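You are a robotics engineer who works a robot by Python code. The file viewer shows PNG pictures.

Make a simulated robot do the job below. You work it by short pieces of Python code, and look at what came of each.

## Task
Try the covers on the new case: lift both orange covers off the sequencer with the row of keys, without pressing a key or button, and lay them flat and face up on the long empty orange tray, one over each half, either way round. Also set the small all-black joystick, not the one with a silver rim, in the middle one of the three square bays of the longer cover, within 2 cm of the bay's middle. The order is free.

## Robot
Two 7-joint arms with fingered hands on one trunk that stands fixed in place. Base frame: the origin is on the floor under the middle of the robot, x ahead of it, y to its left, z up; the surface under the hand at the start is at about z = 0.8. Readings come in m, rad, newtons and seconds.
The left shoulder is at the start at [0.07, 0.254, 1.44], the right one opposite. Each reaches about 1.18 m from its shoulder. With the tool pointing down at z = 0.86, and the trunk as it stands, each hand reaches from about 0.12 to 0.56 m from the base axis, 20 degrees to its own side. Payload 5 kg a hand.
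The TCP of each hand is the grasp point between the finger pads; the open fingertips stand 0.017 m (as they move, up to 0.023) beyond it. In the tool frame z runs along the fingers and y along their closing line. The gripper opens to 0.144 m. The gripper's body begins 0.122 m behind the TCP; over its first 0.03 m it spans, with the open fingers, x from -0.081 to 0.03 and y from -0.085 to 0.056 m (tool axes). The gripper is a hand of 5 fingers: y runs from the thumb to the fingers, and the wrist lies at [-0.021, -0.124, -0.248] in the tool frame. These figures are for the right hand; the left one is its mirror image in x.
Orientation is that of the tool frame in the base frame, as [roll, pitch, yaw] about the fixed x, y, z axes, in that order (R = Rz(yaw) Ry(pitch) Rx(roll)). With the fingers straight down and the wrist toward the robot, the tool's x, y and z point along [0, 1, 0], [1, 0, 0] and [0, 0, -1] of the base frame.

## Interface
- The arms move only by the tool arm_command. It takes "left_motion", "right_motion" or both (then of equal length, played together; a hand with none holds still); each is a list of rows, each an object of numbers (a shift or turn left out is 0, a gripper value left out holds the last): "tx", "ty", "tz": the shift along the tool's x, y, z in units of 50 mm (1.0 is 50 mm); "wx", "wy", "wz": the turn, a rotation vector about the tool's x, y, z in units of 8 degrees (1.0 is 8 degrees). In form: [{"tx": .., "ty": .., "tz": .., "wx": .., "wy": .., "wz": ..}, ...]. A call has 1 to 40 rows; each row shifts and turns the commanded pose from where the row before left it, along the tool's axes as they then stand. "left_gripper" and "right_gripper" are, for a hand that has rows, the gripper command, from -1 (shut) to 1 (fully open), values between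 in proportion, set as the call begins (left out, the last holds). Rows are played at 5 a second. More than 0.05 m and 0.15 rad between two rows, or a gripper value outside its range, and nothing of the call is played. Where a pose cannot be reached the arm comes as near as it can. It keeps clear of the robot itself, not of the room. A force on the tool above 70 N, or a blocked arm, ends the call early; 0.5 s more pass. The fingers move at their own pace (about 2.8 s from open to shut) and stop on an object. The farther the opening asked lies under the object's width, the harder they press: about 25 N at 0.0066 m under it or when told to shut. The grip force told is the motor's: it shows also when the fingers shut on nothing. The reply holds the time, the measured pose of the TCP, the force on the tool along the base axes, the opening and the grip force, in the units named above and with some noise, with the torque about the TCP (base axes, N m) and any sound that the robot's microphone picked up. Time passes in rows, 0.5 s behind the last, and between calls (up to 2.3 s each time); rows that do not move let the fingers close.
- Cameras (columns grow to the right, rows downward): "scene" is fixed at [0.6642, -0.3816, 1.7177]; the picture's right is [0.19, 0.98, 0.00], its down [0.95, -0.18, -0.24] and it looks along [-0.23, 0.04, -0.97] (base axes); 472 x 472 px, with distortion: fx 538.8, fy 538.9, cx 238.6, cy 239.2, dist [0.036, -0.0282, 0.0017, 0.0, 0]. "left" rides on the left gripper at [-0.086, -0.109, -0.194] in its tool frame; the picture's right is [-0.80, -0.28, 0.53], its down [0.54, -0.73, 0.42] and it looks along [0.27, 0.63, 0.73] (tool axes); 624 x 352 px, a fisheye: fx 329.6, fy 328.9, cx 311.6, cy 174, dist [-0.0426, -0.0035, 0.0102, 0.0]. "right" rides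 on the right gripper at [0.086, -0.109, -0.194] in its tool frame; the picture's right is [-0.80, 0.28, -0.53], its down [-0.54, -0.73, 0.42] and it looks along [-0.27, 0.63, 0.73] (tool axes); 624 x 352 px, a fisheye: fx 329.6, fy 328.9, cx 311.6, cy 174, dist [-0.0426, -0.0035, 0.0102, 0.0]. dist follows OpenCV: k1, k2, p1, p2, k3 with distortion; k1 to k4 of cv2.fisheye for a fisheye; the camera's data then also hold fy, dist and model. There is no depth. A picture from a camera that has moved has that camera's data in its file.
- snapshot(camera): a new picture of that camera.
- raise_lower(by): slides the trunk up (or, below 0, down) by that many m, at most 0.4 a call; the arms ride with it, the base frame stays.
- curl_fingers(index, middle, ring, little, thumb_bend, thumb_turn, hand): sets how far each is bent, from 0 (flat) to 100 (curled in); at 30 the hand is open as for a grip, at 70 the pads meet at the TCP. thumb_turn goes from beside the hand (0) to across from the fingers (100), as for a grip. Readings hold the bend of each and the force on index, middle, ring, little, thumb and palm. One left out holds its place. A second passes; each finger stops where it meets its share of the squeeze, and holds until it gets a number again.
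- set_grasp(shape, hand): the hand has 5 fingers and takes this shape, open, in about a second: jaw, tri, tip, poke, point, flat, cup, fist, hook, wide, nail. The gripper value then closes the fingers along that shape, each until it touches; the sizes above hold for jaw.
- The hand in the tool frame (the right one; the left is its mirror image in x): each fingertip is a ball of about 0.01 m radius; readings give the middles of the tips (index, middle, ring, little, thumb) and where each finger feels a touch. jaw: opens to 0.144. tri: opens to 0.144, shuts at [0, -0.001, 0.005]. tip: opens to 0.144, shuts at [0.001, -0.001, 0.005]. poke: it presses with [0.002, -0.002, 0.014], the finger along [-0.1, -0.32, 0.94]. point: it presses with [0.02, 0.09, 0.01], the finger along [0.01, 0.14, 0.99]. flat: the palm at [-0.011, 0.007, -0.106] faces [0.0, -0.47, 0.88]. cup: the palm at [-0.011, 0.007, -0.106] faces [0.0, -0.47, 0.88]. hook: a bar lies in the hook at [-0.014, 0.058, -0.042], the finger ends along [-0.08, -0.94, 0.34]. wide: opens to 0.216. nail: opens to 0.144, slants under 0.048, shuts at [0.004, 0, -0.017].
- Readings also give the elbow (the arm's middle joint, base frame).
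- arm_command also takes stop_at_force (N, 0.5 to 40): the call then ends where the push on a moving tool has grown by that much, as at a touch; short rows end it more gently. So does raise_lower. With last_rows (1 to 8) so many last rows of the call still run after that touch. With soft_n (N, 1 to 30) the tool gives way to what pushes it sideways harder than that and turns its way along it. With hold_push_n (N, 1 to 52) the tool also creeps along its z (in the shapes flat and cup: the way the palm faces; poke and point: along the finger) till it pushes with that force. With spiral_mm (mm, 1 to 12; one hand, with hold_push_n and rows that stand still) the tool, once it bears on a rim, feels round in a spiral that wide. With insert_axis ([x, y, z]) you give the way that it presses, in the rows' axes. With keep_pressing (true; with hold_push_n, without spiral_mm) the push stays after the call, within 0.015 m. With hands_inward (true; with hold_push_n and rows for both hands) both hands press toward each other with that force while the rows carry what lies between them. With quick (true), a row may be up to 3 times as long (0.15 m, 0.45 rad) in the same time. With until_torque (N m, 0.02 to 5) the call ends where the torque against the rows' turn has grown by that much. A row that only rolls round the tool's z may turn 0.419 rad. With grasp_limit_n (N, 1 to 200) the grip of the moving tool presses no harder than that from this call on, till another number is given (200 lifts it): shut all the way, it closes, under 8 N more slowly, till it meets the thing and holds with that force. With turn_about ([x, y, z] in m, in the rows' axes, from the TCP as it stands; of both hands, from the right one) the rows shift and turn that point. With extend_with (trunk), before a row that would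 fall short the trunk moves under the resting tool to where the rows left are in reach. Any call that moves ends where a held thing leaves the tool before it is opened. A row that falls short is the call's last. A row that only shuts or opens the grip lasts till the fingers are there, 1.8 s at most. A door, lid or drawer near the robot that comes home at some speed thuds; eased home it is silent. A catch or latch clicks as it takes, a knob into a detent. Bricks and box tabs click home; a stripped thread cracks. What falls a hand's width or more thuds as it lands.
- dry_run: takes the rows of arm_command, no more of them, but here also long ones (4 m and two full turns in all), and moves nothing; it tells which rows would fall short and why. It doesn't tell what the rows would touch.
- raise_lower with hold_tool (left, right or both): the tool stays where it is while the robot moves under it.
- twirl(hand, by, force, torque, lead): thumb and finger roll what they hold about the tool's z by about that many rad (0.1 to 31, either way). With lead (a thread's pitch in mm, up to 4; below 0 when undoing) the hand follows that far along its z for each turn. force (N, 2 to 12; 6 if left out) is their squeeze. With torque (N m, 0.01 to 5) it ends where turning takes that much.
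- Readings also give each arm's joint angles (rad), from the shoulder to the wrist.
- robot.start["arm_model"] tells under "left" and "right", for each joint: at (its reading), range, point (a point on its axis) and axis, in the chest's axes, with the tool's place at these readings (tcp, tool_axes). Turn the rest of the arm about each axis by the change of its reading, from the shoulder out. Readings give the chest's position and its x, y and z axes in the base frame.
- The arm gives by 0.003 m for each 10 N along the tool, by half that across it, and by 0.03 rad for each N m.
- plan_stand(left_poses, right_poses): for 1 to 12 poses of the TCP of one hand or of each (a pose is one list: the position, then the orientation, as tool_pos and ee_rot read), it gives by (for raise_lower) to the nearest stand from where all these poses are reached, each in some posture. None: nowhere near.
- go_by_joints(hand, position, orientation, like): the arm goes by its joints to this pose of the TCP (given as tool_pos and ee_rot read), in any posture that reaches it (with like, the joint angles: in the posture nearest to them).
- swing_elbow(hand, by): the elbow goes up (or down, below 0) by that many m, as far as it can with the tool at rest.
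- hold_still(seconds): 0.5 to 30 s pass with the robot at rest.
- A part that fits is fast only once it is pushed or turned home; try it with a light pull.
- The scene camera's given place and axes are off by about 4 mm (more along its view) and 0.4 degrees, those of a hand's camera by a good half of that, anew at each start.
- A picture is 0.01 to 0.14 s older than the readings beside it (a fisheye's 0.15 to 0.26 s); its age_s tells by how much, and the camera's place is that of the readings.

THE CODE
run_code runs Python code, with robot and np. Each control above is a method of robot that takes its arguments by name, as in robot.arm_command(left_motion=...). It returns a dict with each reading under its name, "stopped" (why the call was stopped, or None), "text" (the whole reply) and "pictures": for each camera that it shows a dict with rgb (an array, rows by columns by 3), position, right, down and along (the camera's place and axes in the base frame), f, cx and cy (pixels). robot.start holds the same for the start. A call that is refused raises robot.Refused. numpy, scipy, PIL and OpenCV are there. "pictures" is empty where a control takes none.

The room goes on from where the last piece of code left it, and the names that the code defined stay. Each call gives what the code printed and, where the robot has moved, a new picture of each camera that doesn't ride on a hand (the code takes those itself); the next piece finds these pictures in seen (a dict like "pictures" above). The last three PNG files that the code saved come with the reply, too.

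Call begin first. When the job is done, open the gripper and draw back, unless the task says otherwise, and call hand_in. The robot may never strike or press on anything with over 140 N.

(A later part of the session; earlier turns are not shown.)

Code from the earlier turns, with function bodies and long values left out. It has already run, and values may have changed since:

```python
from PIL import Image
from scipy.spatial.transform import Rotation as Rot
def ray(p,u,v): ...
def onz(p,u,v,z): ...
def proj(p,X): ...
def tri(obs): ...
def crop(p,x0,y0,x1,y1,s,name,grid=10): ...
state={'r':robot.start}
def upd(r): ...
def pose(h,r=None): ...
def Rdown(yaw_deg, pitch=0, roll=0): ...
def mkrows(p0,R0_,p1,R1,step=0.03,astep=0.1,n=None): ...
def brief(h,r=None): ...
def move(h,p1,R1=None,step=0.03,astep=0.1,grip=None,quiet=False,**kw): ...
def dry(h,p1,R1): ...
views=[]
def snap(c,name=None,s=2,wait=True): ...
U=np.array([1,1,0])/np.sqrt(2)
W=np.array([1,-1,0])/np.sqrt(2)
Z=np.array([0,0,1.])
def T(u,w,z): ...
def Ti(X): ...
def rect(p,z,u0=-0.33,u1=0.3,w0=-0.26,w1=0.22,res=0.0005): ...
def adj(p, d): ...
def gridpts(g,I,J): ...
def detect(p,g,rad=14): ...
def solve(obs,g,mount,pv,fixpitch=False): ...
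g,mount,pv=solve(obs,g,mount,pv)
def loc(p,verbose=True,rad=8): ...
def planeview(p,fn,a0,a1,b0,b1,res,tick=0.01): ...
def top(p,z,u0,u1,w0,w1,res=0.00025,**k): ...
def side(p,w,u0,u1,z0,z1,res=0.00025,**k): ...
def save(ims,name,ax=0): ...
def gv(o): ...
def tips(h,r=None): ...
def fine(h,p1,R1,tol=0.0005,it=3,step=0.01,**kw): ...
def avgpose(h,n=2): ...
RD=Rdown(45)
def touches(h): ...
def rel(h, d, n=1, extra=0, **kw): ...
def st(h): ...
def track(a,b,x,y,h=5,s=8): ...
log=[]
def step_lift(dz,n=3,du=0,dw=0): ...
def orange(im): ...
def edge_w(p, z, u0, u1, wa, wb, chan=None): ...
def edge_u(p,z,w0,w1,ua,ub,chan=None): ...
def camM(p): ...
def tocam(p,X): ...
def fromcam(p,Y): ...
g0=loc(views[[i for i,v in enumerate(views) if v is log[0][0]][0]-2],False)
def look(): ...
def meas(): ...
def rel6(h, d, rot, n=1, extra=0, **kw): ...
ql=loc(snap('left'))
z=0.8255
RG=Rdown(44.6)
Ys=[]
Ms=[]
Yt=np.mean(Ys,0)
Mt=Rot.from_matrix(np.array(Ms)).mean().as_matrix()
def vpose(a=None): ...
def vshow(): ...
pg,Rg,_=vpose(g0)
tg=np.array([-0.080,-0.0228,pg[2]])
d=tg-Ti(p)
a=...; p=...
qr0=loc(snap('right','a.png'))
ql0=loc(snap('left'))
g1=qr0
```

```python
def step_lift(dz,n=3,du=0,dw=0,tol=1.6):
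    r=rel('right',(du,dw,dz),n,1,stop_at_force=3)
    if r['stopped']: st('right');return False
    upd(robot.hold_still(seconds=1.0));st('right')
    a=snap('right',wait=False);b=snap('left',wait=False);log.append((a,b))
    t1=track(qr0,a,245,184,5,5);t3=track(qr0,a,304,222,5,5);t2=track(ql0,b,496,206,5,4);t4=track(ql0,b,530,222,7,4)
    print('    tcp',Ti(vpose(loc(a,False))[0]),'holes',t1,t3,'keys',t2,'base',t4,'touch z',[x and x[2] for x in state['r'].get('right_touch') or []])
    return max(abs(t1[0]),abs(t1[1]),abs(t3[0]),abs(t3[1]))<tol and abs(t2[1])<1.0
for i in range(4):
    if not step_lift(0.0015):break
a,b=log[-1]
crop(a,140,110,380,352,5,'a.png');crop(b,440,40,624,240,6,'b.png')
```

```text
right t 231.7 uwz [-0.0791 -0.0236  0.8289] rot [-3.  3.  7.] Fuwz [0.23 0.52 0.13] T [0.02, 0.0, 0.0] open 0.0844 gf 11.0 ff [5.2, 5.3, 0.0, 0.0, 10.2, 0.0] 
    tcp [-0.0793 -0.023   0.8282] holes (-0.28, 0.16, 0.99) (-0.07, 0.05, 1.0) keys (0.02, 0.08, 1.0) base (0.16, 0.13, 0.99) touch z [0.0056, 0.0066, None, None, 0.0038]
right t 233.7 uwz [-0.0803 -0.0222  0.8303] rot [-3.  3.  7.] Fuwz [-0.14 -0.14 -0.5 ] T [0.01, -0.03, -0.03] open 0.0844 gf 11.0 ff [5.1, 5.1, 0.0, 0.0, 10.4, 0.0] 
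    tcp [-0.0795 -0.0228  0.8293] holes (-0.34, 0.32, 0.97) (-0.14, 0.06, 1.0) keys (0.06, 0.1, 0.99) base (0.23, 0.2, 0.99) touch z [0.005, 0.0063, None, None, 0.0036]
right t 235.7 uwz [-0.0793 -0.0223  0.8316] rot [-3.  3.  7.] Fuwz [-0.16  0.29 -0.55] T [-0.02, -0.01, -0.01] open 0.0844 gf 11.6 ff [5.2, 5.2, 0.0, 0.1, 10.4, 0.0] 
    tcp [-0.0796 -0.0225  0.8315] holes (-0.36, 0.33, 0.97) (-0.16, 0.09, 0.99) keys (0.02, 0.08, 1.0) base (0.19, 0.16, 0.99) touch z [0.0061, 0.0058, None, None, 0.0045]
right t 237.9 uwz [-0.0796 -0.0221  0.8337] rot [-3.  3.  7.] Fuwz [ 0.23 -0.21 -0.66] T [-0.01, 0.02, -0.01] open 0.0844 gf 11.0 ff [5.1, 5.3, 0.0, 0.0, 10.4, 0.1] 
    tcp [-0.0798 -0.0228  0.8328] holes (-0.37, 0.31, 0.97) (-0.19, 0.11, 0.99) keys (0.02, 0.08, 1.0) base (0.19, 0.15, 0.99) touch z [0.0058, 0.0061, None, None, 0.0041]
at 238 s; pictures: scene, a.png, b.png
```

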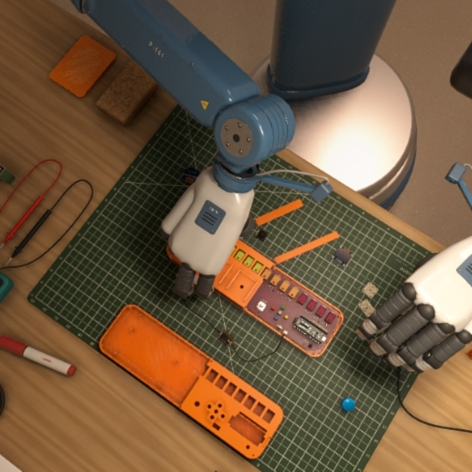

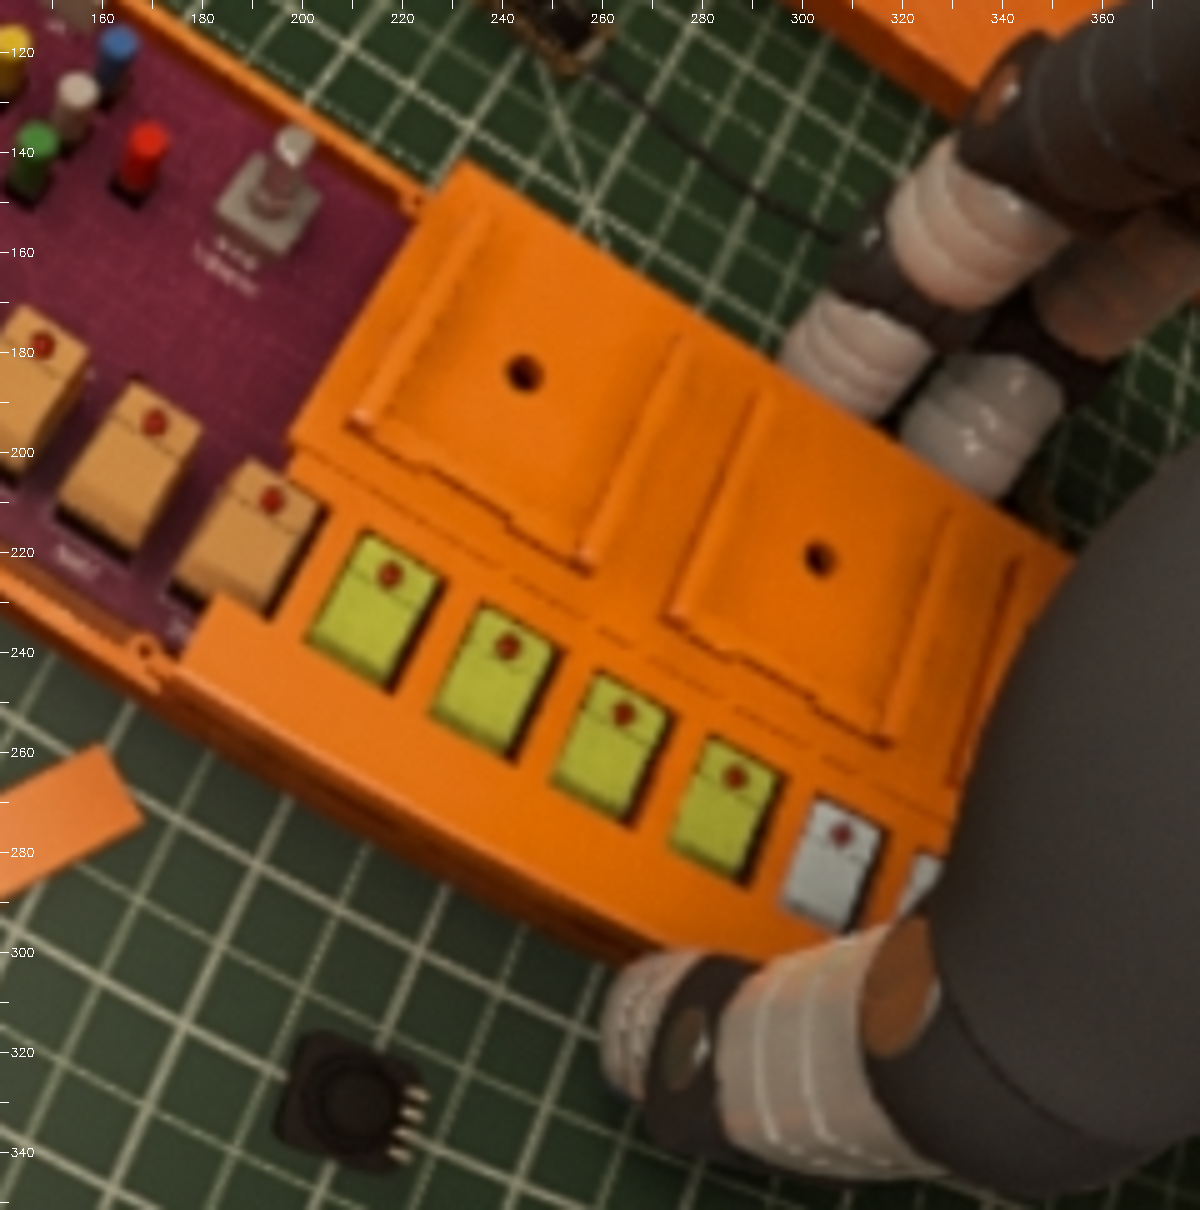

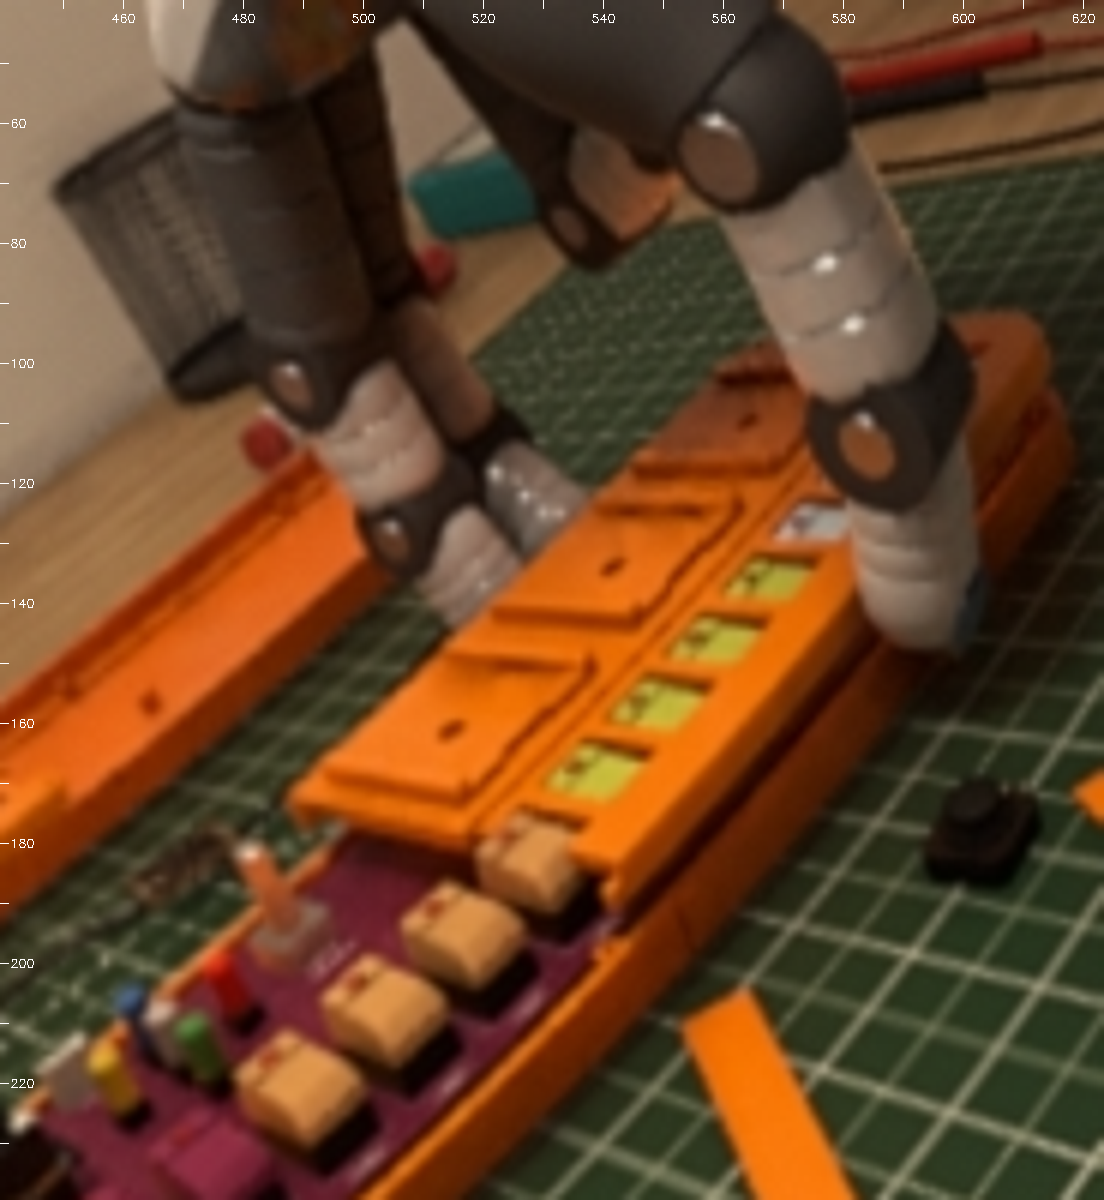

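```python
for dz in (0.0015,0.0015,0.0015,0.002,0.002,0.003,0.005,0.008,0.01):
    if not step_lift(dz,4):break
a,b=log[-1]
crop(a,140,110,380,352,5,'a.png');crop(b,440,40,624,240,6,'b.png')
```

```text
right t 240.1 uwz [-0.08   -0.0228  0.8332] rot [-3.  3.  7.] Fuwz [ 0.27  0.31 -0.81] T [-0.01, 0.0, 0.02] open 0.0858 gf 11.0 ff [5.0, 4.7, 0.0, 0.0, 9.8, 0.0] 
    tcp [-0.0796 -0.0229  0.8344] holes (0.87, -1.03, 0.99) (0.06, -0.01, 1.0) keys (0.03, 0.08, 1.0) base (0.19, 0.16, 0.99) touch z [0.0062, 0.0054, None, None, 0.005]
right t 242.3 uwz [-0.0796 -0.0222  0.8375] rot [-3.  3.  7.] Fuwz [ 0.09  0.12 -0.17] T [-0.01, 0.0, -0.01] open 0.0845 gf 10.8 ff [5.0, 5.8, 0.0, 0.1, 10.7, 0.1] 
    tcp [-0.0795 -0.0226  0.8362] holes (1.12, -0.1, 0.99) (0.58, 0.3, 0.97) keys (0.04, 0.09, 1.0) base (0.19, 0.16, 0.99) touch z [0.0059, 0.006, None, None, 0.0039]
right t 244.5 uwz [-0.0801 -0.0231  0.837 ] rot [-3.  3.  7.] Fuwz [-0.41  0.08 -0.46] T [0.0, -0.01, -0.04] open 0.0845 gf 11.5 ff [5.0, 5.8, 0.1, 0.0, 10.8, 0.1] 
    tcp [-0.0802 -0.0231  0.8375] holes (1.11, -0.1, 0.99) (0.54, 0.29, 0.96) keys (0.03, 0.07, 1.0) base (0.19, 0.14, 0.99) touch z [0.0063, 0.0058, None, None, 0.004]
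right t 246.7 uwz [-0.0797 -0.0217  0.8385] rot [-3.  3.  7.] Fuwz [-0.01  0.08 -0.17] T [-0.01, 0.0, 0.0] open 0.0859 gf 11.6 ff [4.7, 5.3, 0.0, 0.0, 10.1, 0.1] 
    tcp [-0.08   -0.0229  0.8392] holes (0.66, 0.19, 0.98) (0.39, 0.66, 0.97) keys (0.03, 0.09, 1.0) base (0.19, 0.16, 0.99) touch z [0.0064, 0.0062, None, None, 0.005]
right t 248.9 uwz [-0.0789 -0.0212  0.8406] rot [-3.  3.  7.] Fuwz [ 0.2  -0.1  -0.26] T [0.01, 0.0, -0.02] open 0.0859 gf 11.2 ff [4.8, 5.2, 0.0, 0.0, 10.0, 0.1] 
    tcp [-0.0797 -0.0226  0.8411] holes (0.65, 0.2, 0.98) (0.33, 0.67, 0.97) keys (0.03, 0.08, 1.0) base (0.2, 0.16, 0.99) touch z [0.0062, 0.0065, None, None, 0.0055]
right t 251.1 uwz [-0.0792 -0.0228  0.845 ] rot [-3.  3.  7.] Fuwz [ 0.28  0.18 -0.33] T [-0.01, -0.01, -0.02] open 0.0859 gf 10.5 ff [4.7, 5.3, 0.0, 0.0, 10.0, 0.0] 
    tcp [-0.0798 -0.0232  0.8445] holes (0.65, 0.19, 0.98) (0.32, 0.66, 0.97) keys (0.03, 0.08, 1.0) base (0.2, 0.17, 0.99) touch z [0.0063, 0.0064, None, None, 0.005]
right t 253.5 uwz [-0.0797 -0.0213  0.849 ] rot [-3.  3.  7.] Fuwz [ 0.1  -0.11 -0.52] T [-0.01, -0.02, -0.03] open 0.0846 gf 10.7 ff [5.0, 5.7, 0.0, 0.1, 10.7, 0.0] 
    tcp [-0.0791 -0.0223  0.8496] holes (0.75, 0.2, 0.98) (0.64, 0.58, 0.95) keys (0.02, 0.08, 1.0) base (0.17, 0.14, 0.99) touch z [0.0063, 0.0065, None, None, 0.0036]
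right t 255.7 uwz [-0.079  -0.0224  0.8582] rot [-3.  3.  7.] Fuwz [-0.13 -0.07 -0.47] T [-0.02, 0.03, -0.03] open 0.0846 gf 10.9 ff [4.8, 5.7, 0.1, 0.0, 10.7, 0.0] 
    tcp [-0.0797 -0.0228  0.8581] holes (0.77, 0.03, 0.98) (0.54, 0.35, 0.96) keys (0.03, 0.07, 1.0) base (0.17, 0.13, 0.99) touch z [0.0058, 0.0065, None, None, 0.0039]
right t 257.9 uwz [-0.0792 -0.0216  0.8675] rot [-3.  3.  7.] Fuwz [ 0.23  0.05 -0.47] T [0.0, -0.02, 0.01] open 0.0846 gf 11.0 ff [4.8, 5.7, 0.1, 0.0, 10.8, 0.0] 
    tcp [-0.0795 -0.0229  0.8669] holes (0.71, 0.19, 0.98) (0.41, 0.27, 0.96) keys (0.02, 0.07, 1.0) base (0.19, 0.15, 0.99) touch z [0.0059, 0.0054, None, None, 0.0037]
at 258 s; pictures: scene, a.png, b.png
```

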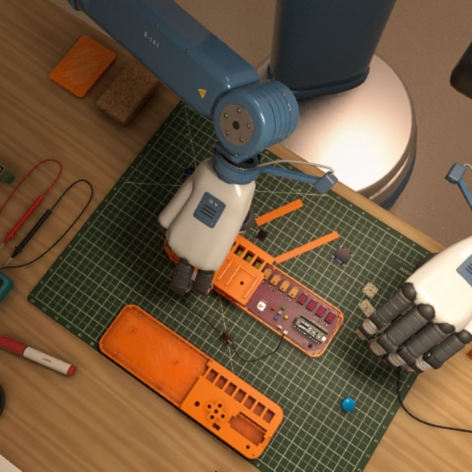

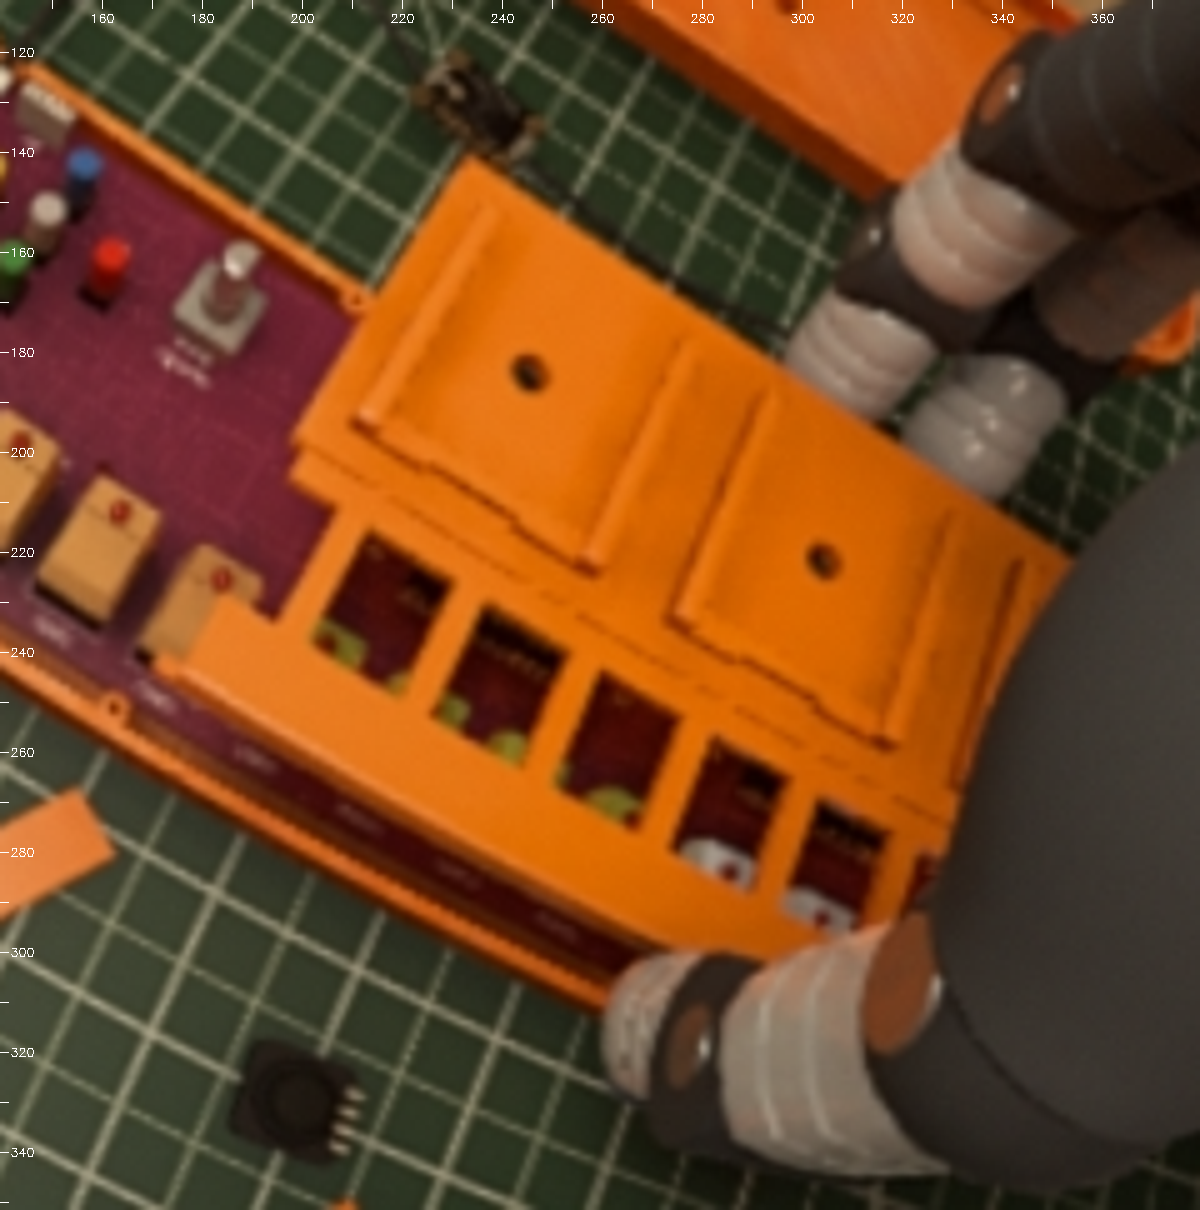

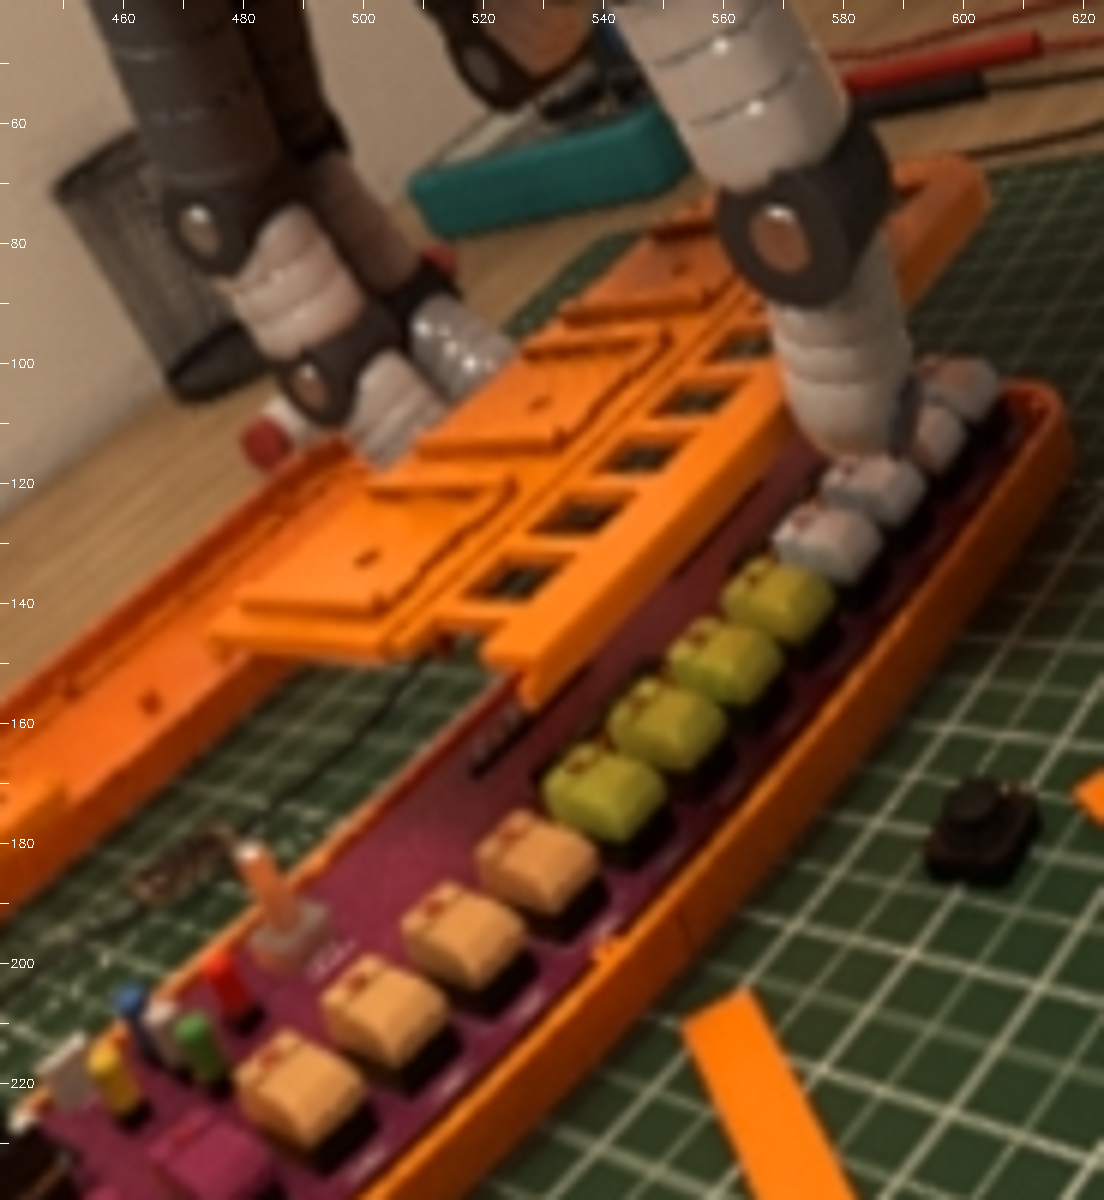

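```python
# cover points as they were at the grasp: centreline left, centreline right, seam far edge, near, far
cp=tocam(g1,[T(-0.017,0.0223-0.0450,0.8255),T(-0.125,0.0215-0.0450,0.8255),T(0.0023,-0.01,0.8255),T(-0.08,-0.0682,0.8255),T(-0.08,0.0218,0.8255)])
def look():
    a=loc(snap('right'),False);X=Ti(fromcam(a,cp))*1000
    print('holes',track(qr0,a,245,184,5,5),track(qr0,a,304,222,5,5));print(np.round(X,1));return a,X
r=rel6('right',(-0.0035,0.186,0),(0,0,0.4),38,2,stop_at_force=4);st('right')
a,X=look()
if not r['stopped']:
    r=rel('right',(0,0,-0.030),14,2,stop_at_force=3);st('right')
a,X=look();z=X[0,2]/1000
print('far',edge_w(a,z,-0.03,-0.008,0.2,0.216),edge_w(a,z,-0.115,-0.108,0.2,0.216))
Image.fromarray(a['rgb']).resize((1248,704),Image.BICUBIC).save('a.png')
ql=loc(snap('left'))
save([top(a,z,-0.18,0.04,0.10,0.225,res=0.0002),side(ql,0.118,-0.18,0.04,0.795,0.845,0.0002,tick=0.005)],'b.png')
crop(ql,360,40,560,220,6,'c.png')
```

```text
right t 266.1 uwz [-0.0853  0.1632  0.8687] rot [-3.  3.  7.] Fuwz [ 0.15  0.18 -0.37] T [0.01, 0.01, 0.0] open 0.0846 gf 11.3 ff [4.9, 5.8, 0.1, 0.0, 10.7, 0.0] 
holes (0.68, 0.21, 0.98) (0.74, 0.71, 0.96)
[[ -22.2  162.4  866.6]
 [-130.2  161.6  866.6]
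 [  -2.9  175.1  866.5]
 [ -85.3  116.9  866.7]
 [ -85.2  206.9  866.5]]
right t 270.0 uwz [-0.0849  0.1645  0.838 ] rot [-4.  2.  0.] Fuwz [-0.15  0.39 -0.3 ] T [0.0, 0.02, 0.0] open 0.084 gf 10.7 ff [4.7, 5.9, 0.1, 0.0, 10.6, 0.0] 
holes (-0.74, 1.31, 0.97) (0.18, 0.75, 0.98)
[[ -21.9  162.4  836.5]
 [-129.9  162.6  836.6]
 [  -2.5  174.9  836.4]
 [ -85.3  117.5  836.7]
 [ -84.5  207.5  836.4]]
far 205.9 207.3
loc left 51 [ 0.62 -0.84 -0.61 -0.79  0.54  2.01] 0.065
at 271 s; pictures: scene, a.png, b.png, c.png
```

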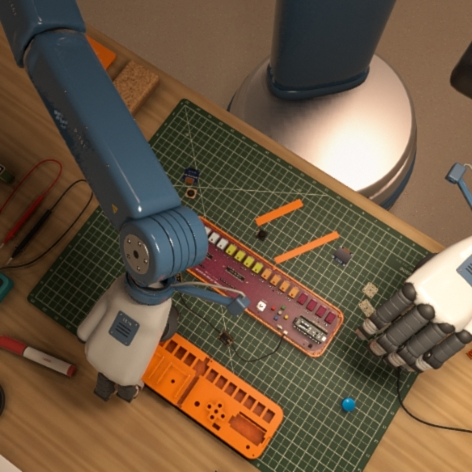

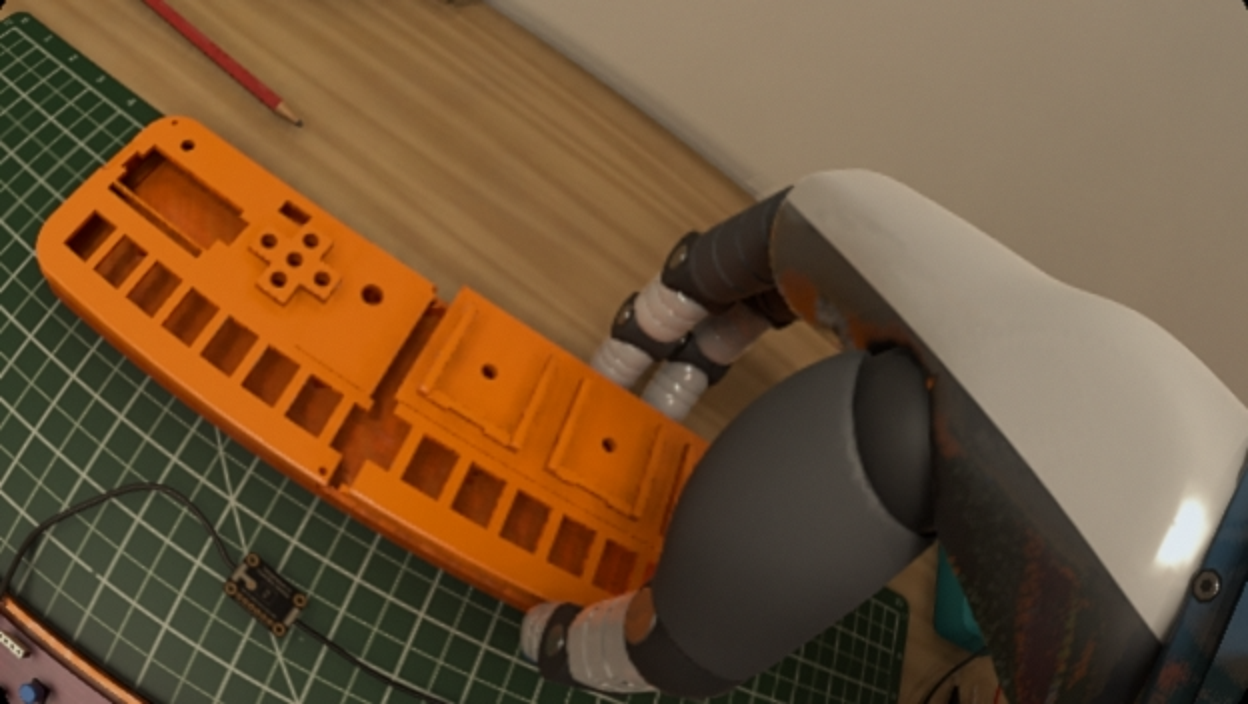

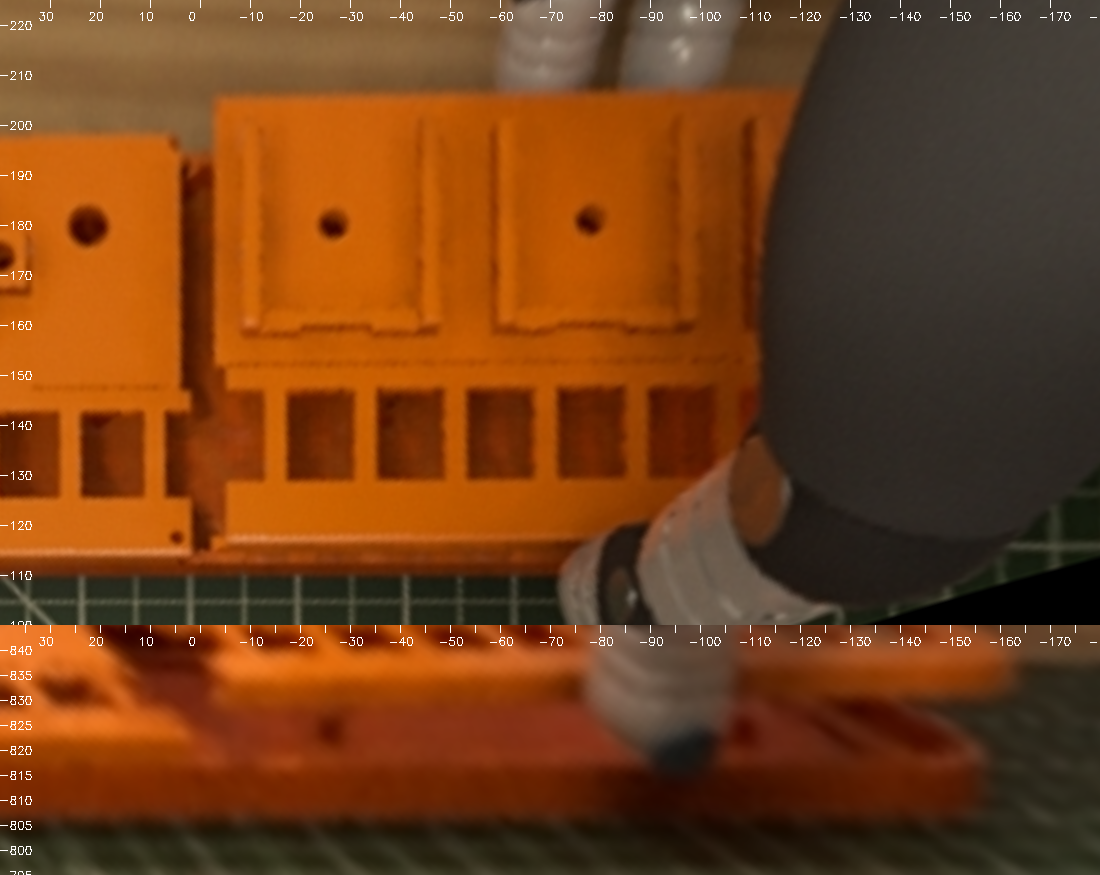

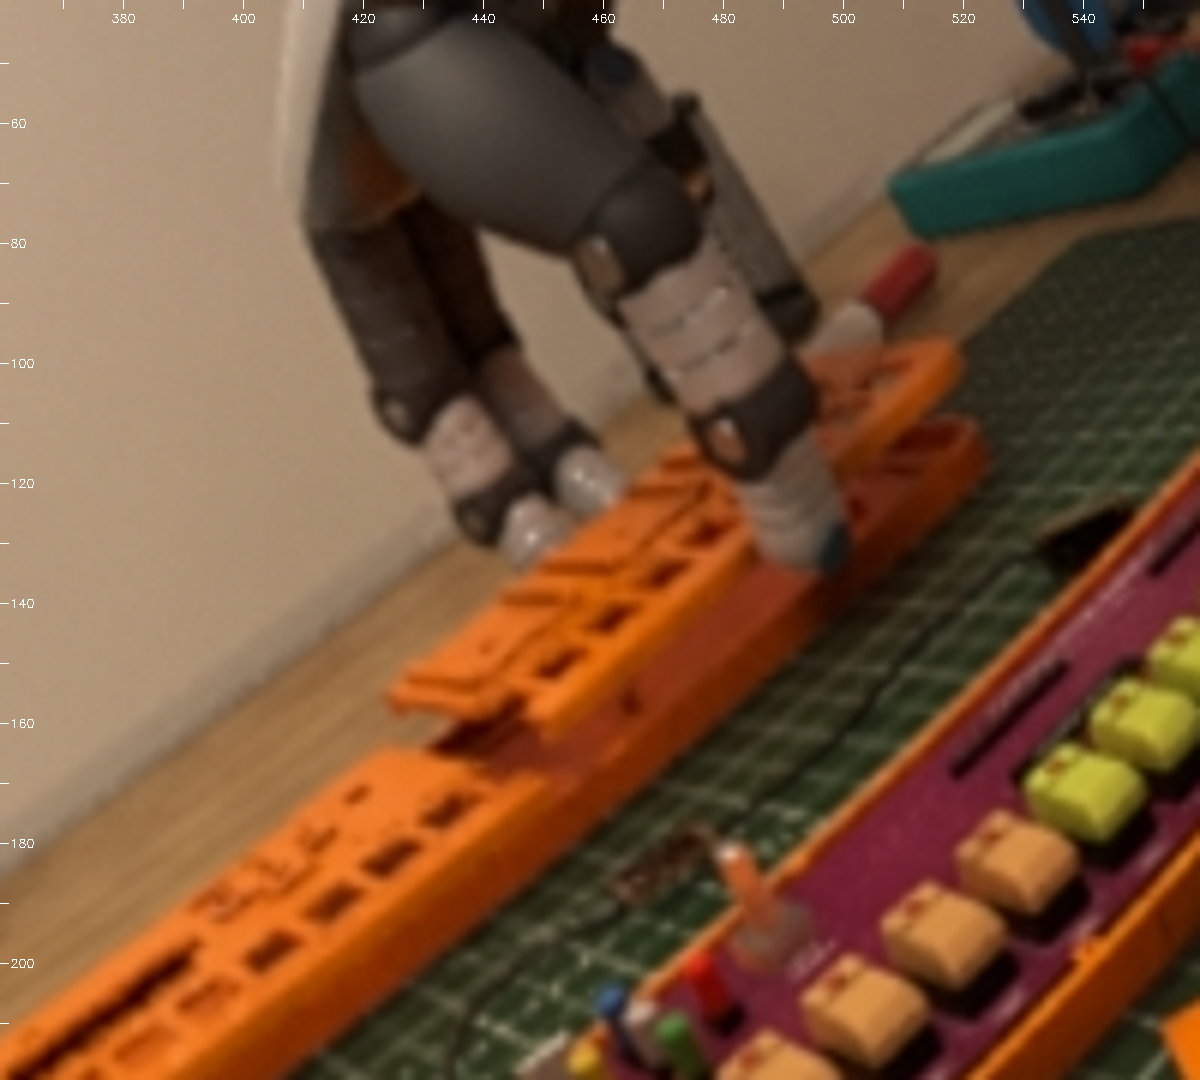

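```python
r=rel('right',(0.001,0.0014,-0.009),9,2,stop_at_force=2);st('right')
def meas2(z=None):
    a,X=look();z=z or X[0,2]/1000
    print('z',z,'far',edge_w(a,z,-0.03,-0.008,0.2,0.216),edge_w(a,z,-0.115,-0.108,0.2,0.216))
    ql=loc(snap('left'))
    save([top(a,z,-0.18,0.04,0.10,0.225,res=0.0002),side(ql,0.118,-0.18,0.04,0.795,0.845,0.0002,tick=0.005)],'b.png')
    return a,ql
a,ql=meas2()
```

```text
right t 273.4 uwz [-0.0828  0.1655  0.8294] rot [-4.  2.  0.] Fuwz [ 0.18 -0.   -0.71] T [-0.02, 0.02, -0.03] open 0.0834 gf 11.2 ff [4.4, 5.8, 0.0, 0.1, 10.1, 0.0] 
holes (-0.42, 1.18, 0.97) (0.16, 0.41, 0.97)
[[ -20.4  163.8  827.9]
 [-128.4  164.   827.9]
 [  -1.   176.3  827.9]
 [ -83.8  118.9  828.1]
 [ -83.   208.9  827.8]]
z 0.8279110665650075 far 207.3 208.9
loc left 50 [ 0.61 -0.82 -0.63 -0.78  0.62  2.04] 0.061
at 274 s; pictures: scene, b.png
```

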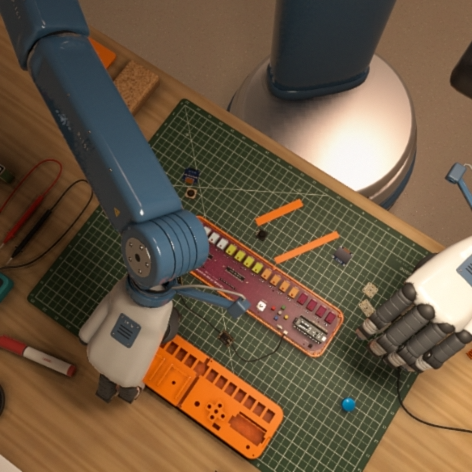

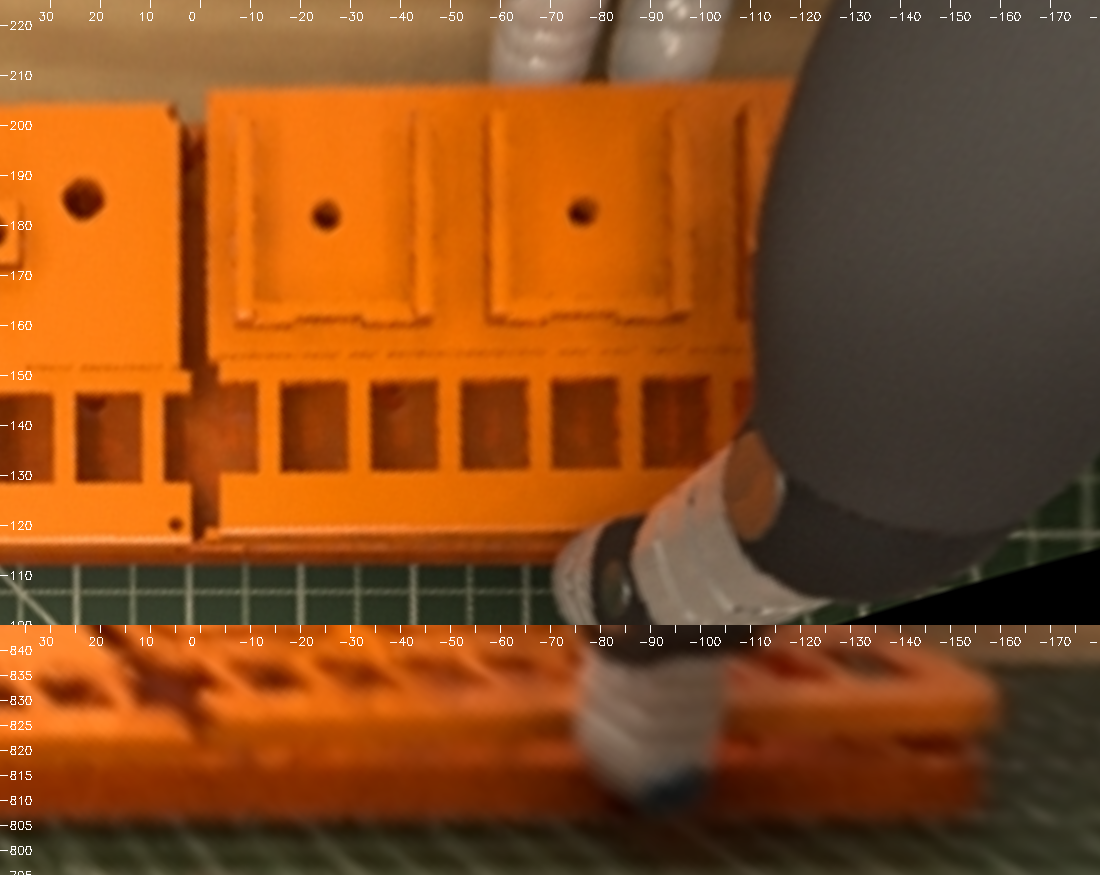

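```python
r=rel('right',(0.0012,0,-0.0036),9,2,stop_at_force=2);st('right')
upd(robot.hold_still(seconds=2));st('right')
a,ql=meas2(0.8238)
```

```text
right t 276.8 uwz [-0.0831  0.1661  0.826 ] rot [-4.  2.  0.] Fuwz [-0.25 -0.25 -0.33] T [0.05, 0.0, 0.01] open 0.0846 gf 11.3 ff [4.6, 5.7, 0.0, 0.0, 10.5, 0.1] 
right t 278.8 uwz [-0.0831  0.1661  0.8259] rot [-4.  2.  0.] Fuwz [0.04 0.07 0.09] T [0.04, 0.01, 0.01] open 0.085 gf 10.8 ff [4.9, 4.9, 0.0, 0.0, 10.0, 0.0] 
holes (0.13, -0.16, 0.99) (-0.02, 0.37, 0.98)
[[ -20.   163.6  824.3]
 [-128.   163.8  824.3]
 [  -0.6  176.1  824.2]
 [ -83.4  118.7  824.5]
 [ -82.6  208.7  824.1]]
z 0.8238 far 209.0 208.3
loc left 51 [ 0.63 -0.84 -0.63 -0.82  0.61  2.1 ] 0.061
at 280 s; pictures: scene, b.png
```

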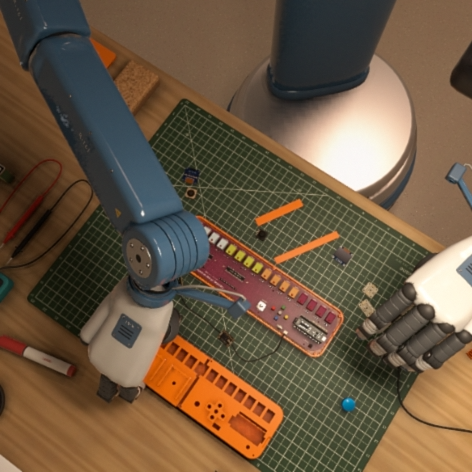

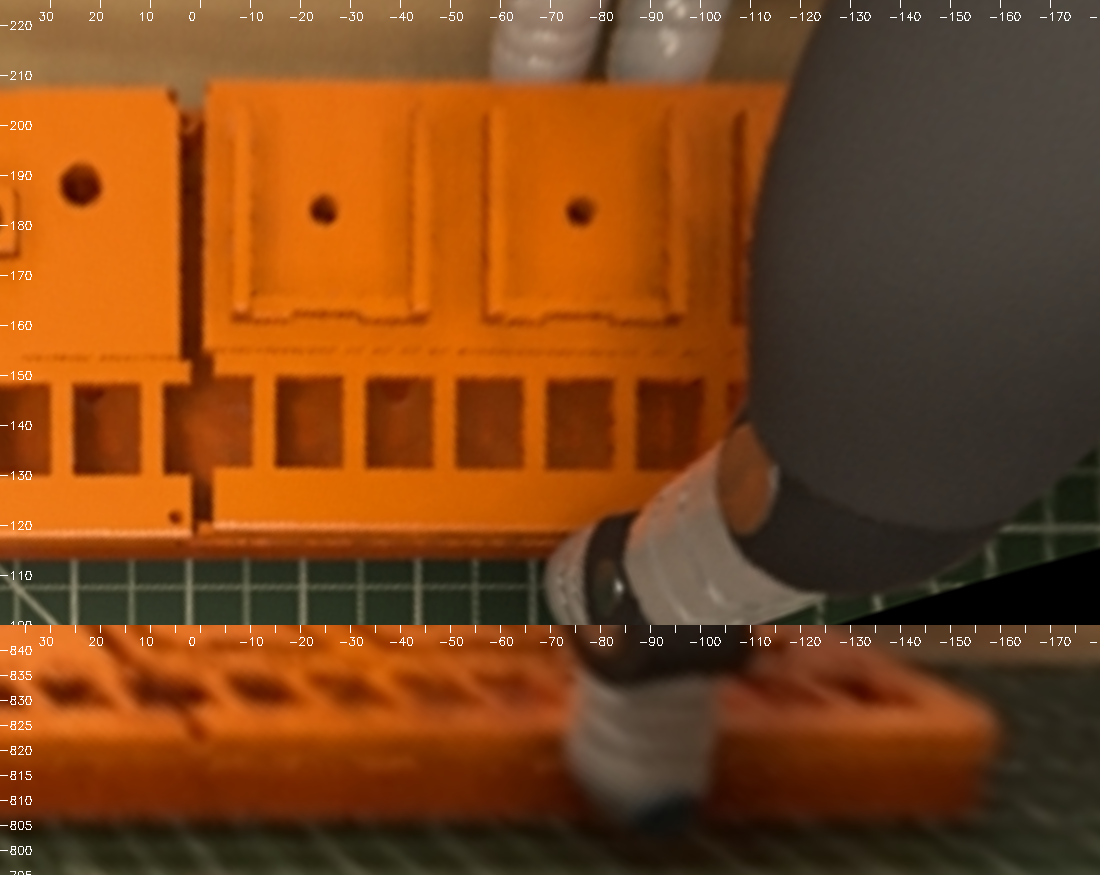

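```python
r=rel('right',(0.0018,-0.0004,0),6,2,stop_at_force=2);st('right')
upd(robot.hold_still(seconds=1));st('right')
a,X=look()
upd(robot.arm_command(right_motion=[{}]*4,right_gripper=-1,grasp_limit_n=3));st('right')
upd(robot.arm_command(right_motion=[{}]*6,right_gripper=gv(0.108)));st('right')
rel('right',(0,0,0.05),12,0);st('right')
move('right',T(-0.17,0.14,0.90),Rdown(55),step=0.015)
a=loc(snap('right','a.png'));ql=loc(snap('left'))
z=0.8235
print('far',[edge_w(a,z,u,u+0.025,0.2,0.216) for u in (0.1,0.02,-0.03,-0.14)],'near',[edge_w(a,z-0.001,u,u+0.025,0.113,0.123,0) for u in (0.1,0.02,-0.03,-0.14)],'right',edge_u(a,z,0.14,0.18,-0.172,-0.16))
save([top(a,z,-0.18,0.16,0.10,0.225,res=0.00025),side(ql,0.118,-0.18,0.16,0.795,0.845,0.00025,tick=0.01)],'b.png')
```

```text
right t 281.6 uwz [-0.0812  0.1636  0.8268] rot [-5.  2.  0.] Fuwz [0.07 0.42 0.34] T [-0.05, 0.02, -0.03] open 0.0851 gf 11.3 ff [4.9, 5.1, 0.0, 0.0, 9.7, 0.0] 
right t 282.6 uwz [-0.0812  0.1636  0.8267] rot [-5.  2.  0.] Fuwz [-0.08  0.32  0.27] T [-0.04, -0.03, -0.01] open 0.0849 gf 11.1 ff [5.0, 5.3, 0.1, 0.0, 10.0, 0.0] 
holes (0.26, 0.67, 0.98) (0.67, 0.64, 0.96)
[[ -18.6  163.   824.4]
 [-126.6  163.1  824.5]
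 [   0.8  175.5  824.3]
 [ -82.   118.   824.5]
 [ -81.2  208.   824.4]]
right t 284.4 uwz [-0.0812  0.1636  0.8266] rot [-4.  1.  0.] Fuwz [-0.2   0.21  0.14] T [-0.02, 0.04, 0.01] open 0.0851 gf 3.3 ff [1.9, 2.0, 0.1, 0.0, 3.7, 0.0] 
right t 286.7 uwz [-0.0788  0.1658  0.8268] rot [-4.  2.  0.] Fuwz [ 0.05  0.08 -0.13] T [0.02, 0.02, 0.01] open 0.108 gf 0.0 ff [0.1, 0.0, 0.0, 0.0, 0.0, 0.0] 
right t 289.4 uwz [-0.0821  0.165   0.8759] rot [-5.  2.  0.] Fuwz [-0.92 -0.92 -1.2 ] T [-0.02, -0.01, 0.01] open 0.1081 gf 0.0 ff [0.1, 0.1, 0.0, 0.0, 0.0, 0.0] 
right t 291.3 pos [0.5278, -0.5569, 0.9002] rot [-179.9    0.1   55.1] F [-0.1, -0.9, 0.2] T [0.0, 0.0, -0.03] open 0.1081 gf 0.0 ff [0.0, 0.0, 0.0, 0.0, 0.0, 0.0] stop None
loc right 40 [ 0.15  0.23 -0.42  0.82 -0.93  0.69] 0.058
loc left 50 [ 0.67 -0.82 -0.6  -0.84  0.58  1.94] 0.059
far [np.float64(207.1), np.float64(207.5), np.float64(207.9), np.float64(207.8)] near [np.float64(117.6), np.float64(117.8), np.float64(118.2), np.float64(118.0)] right -166.5
at 292 s; pictures: scene, a.png, b.png
```

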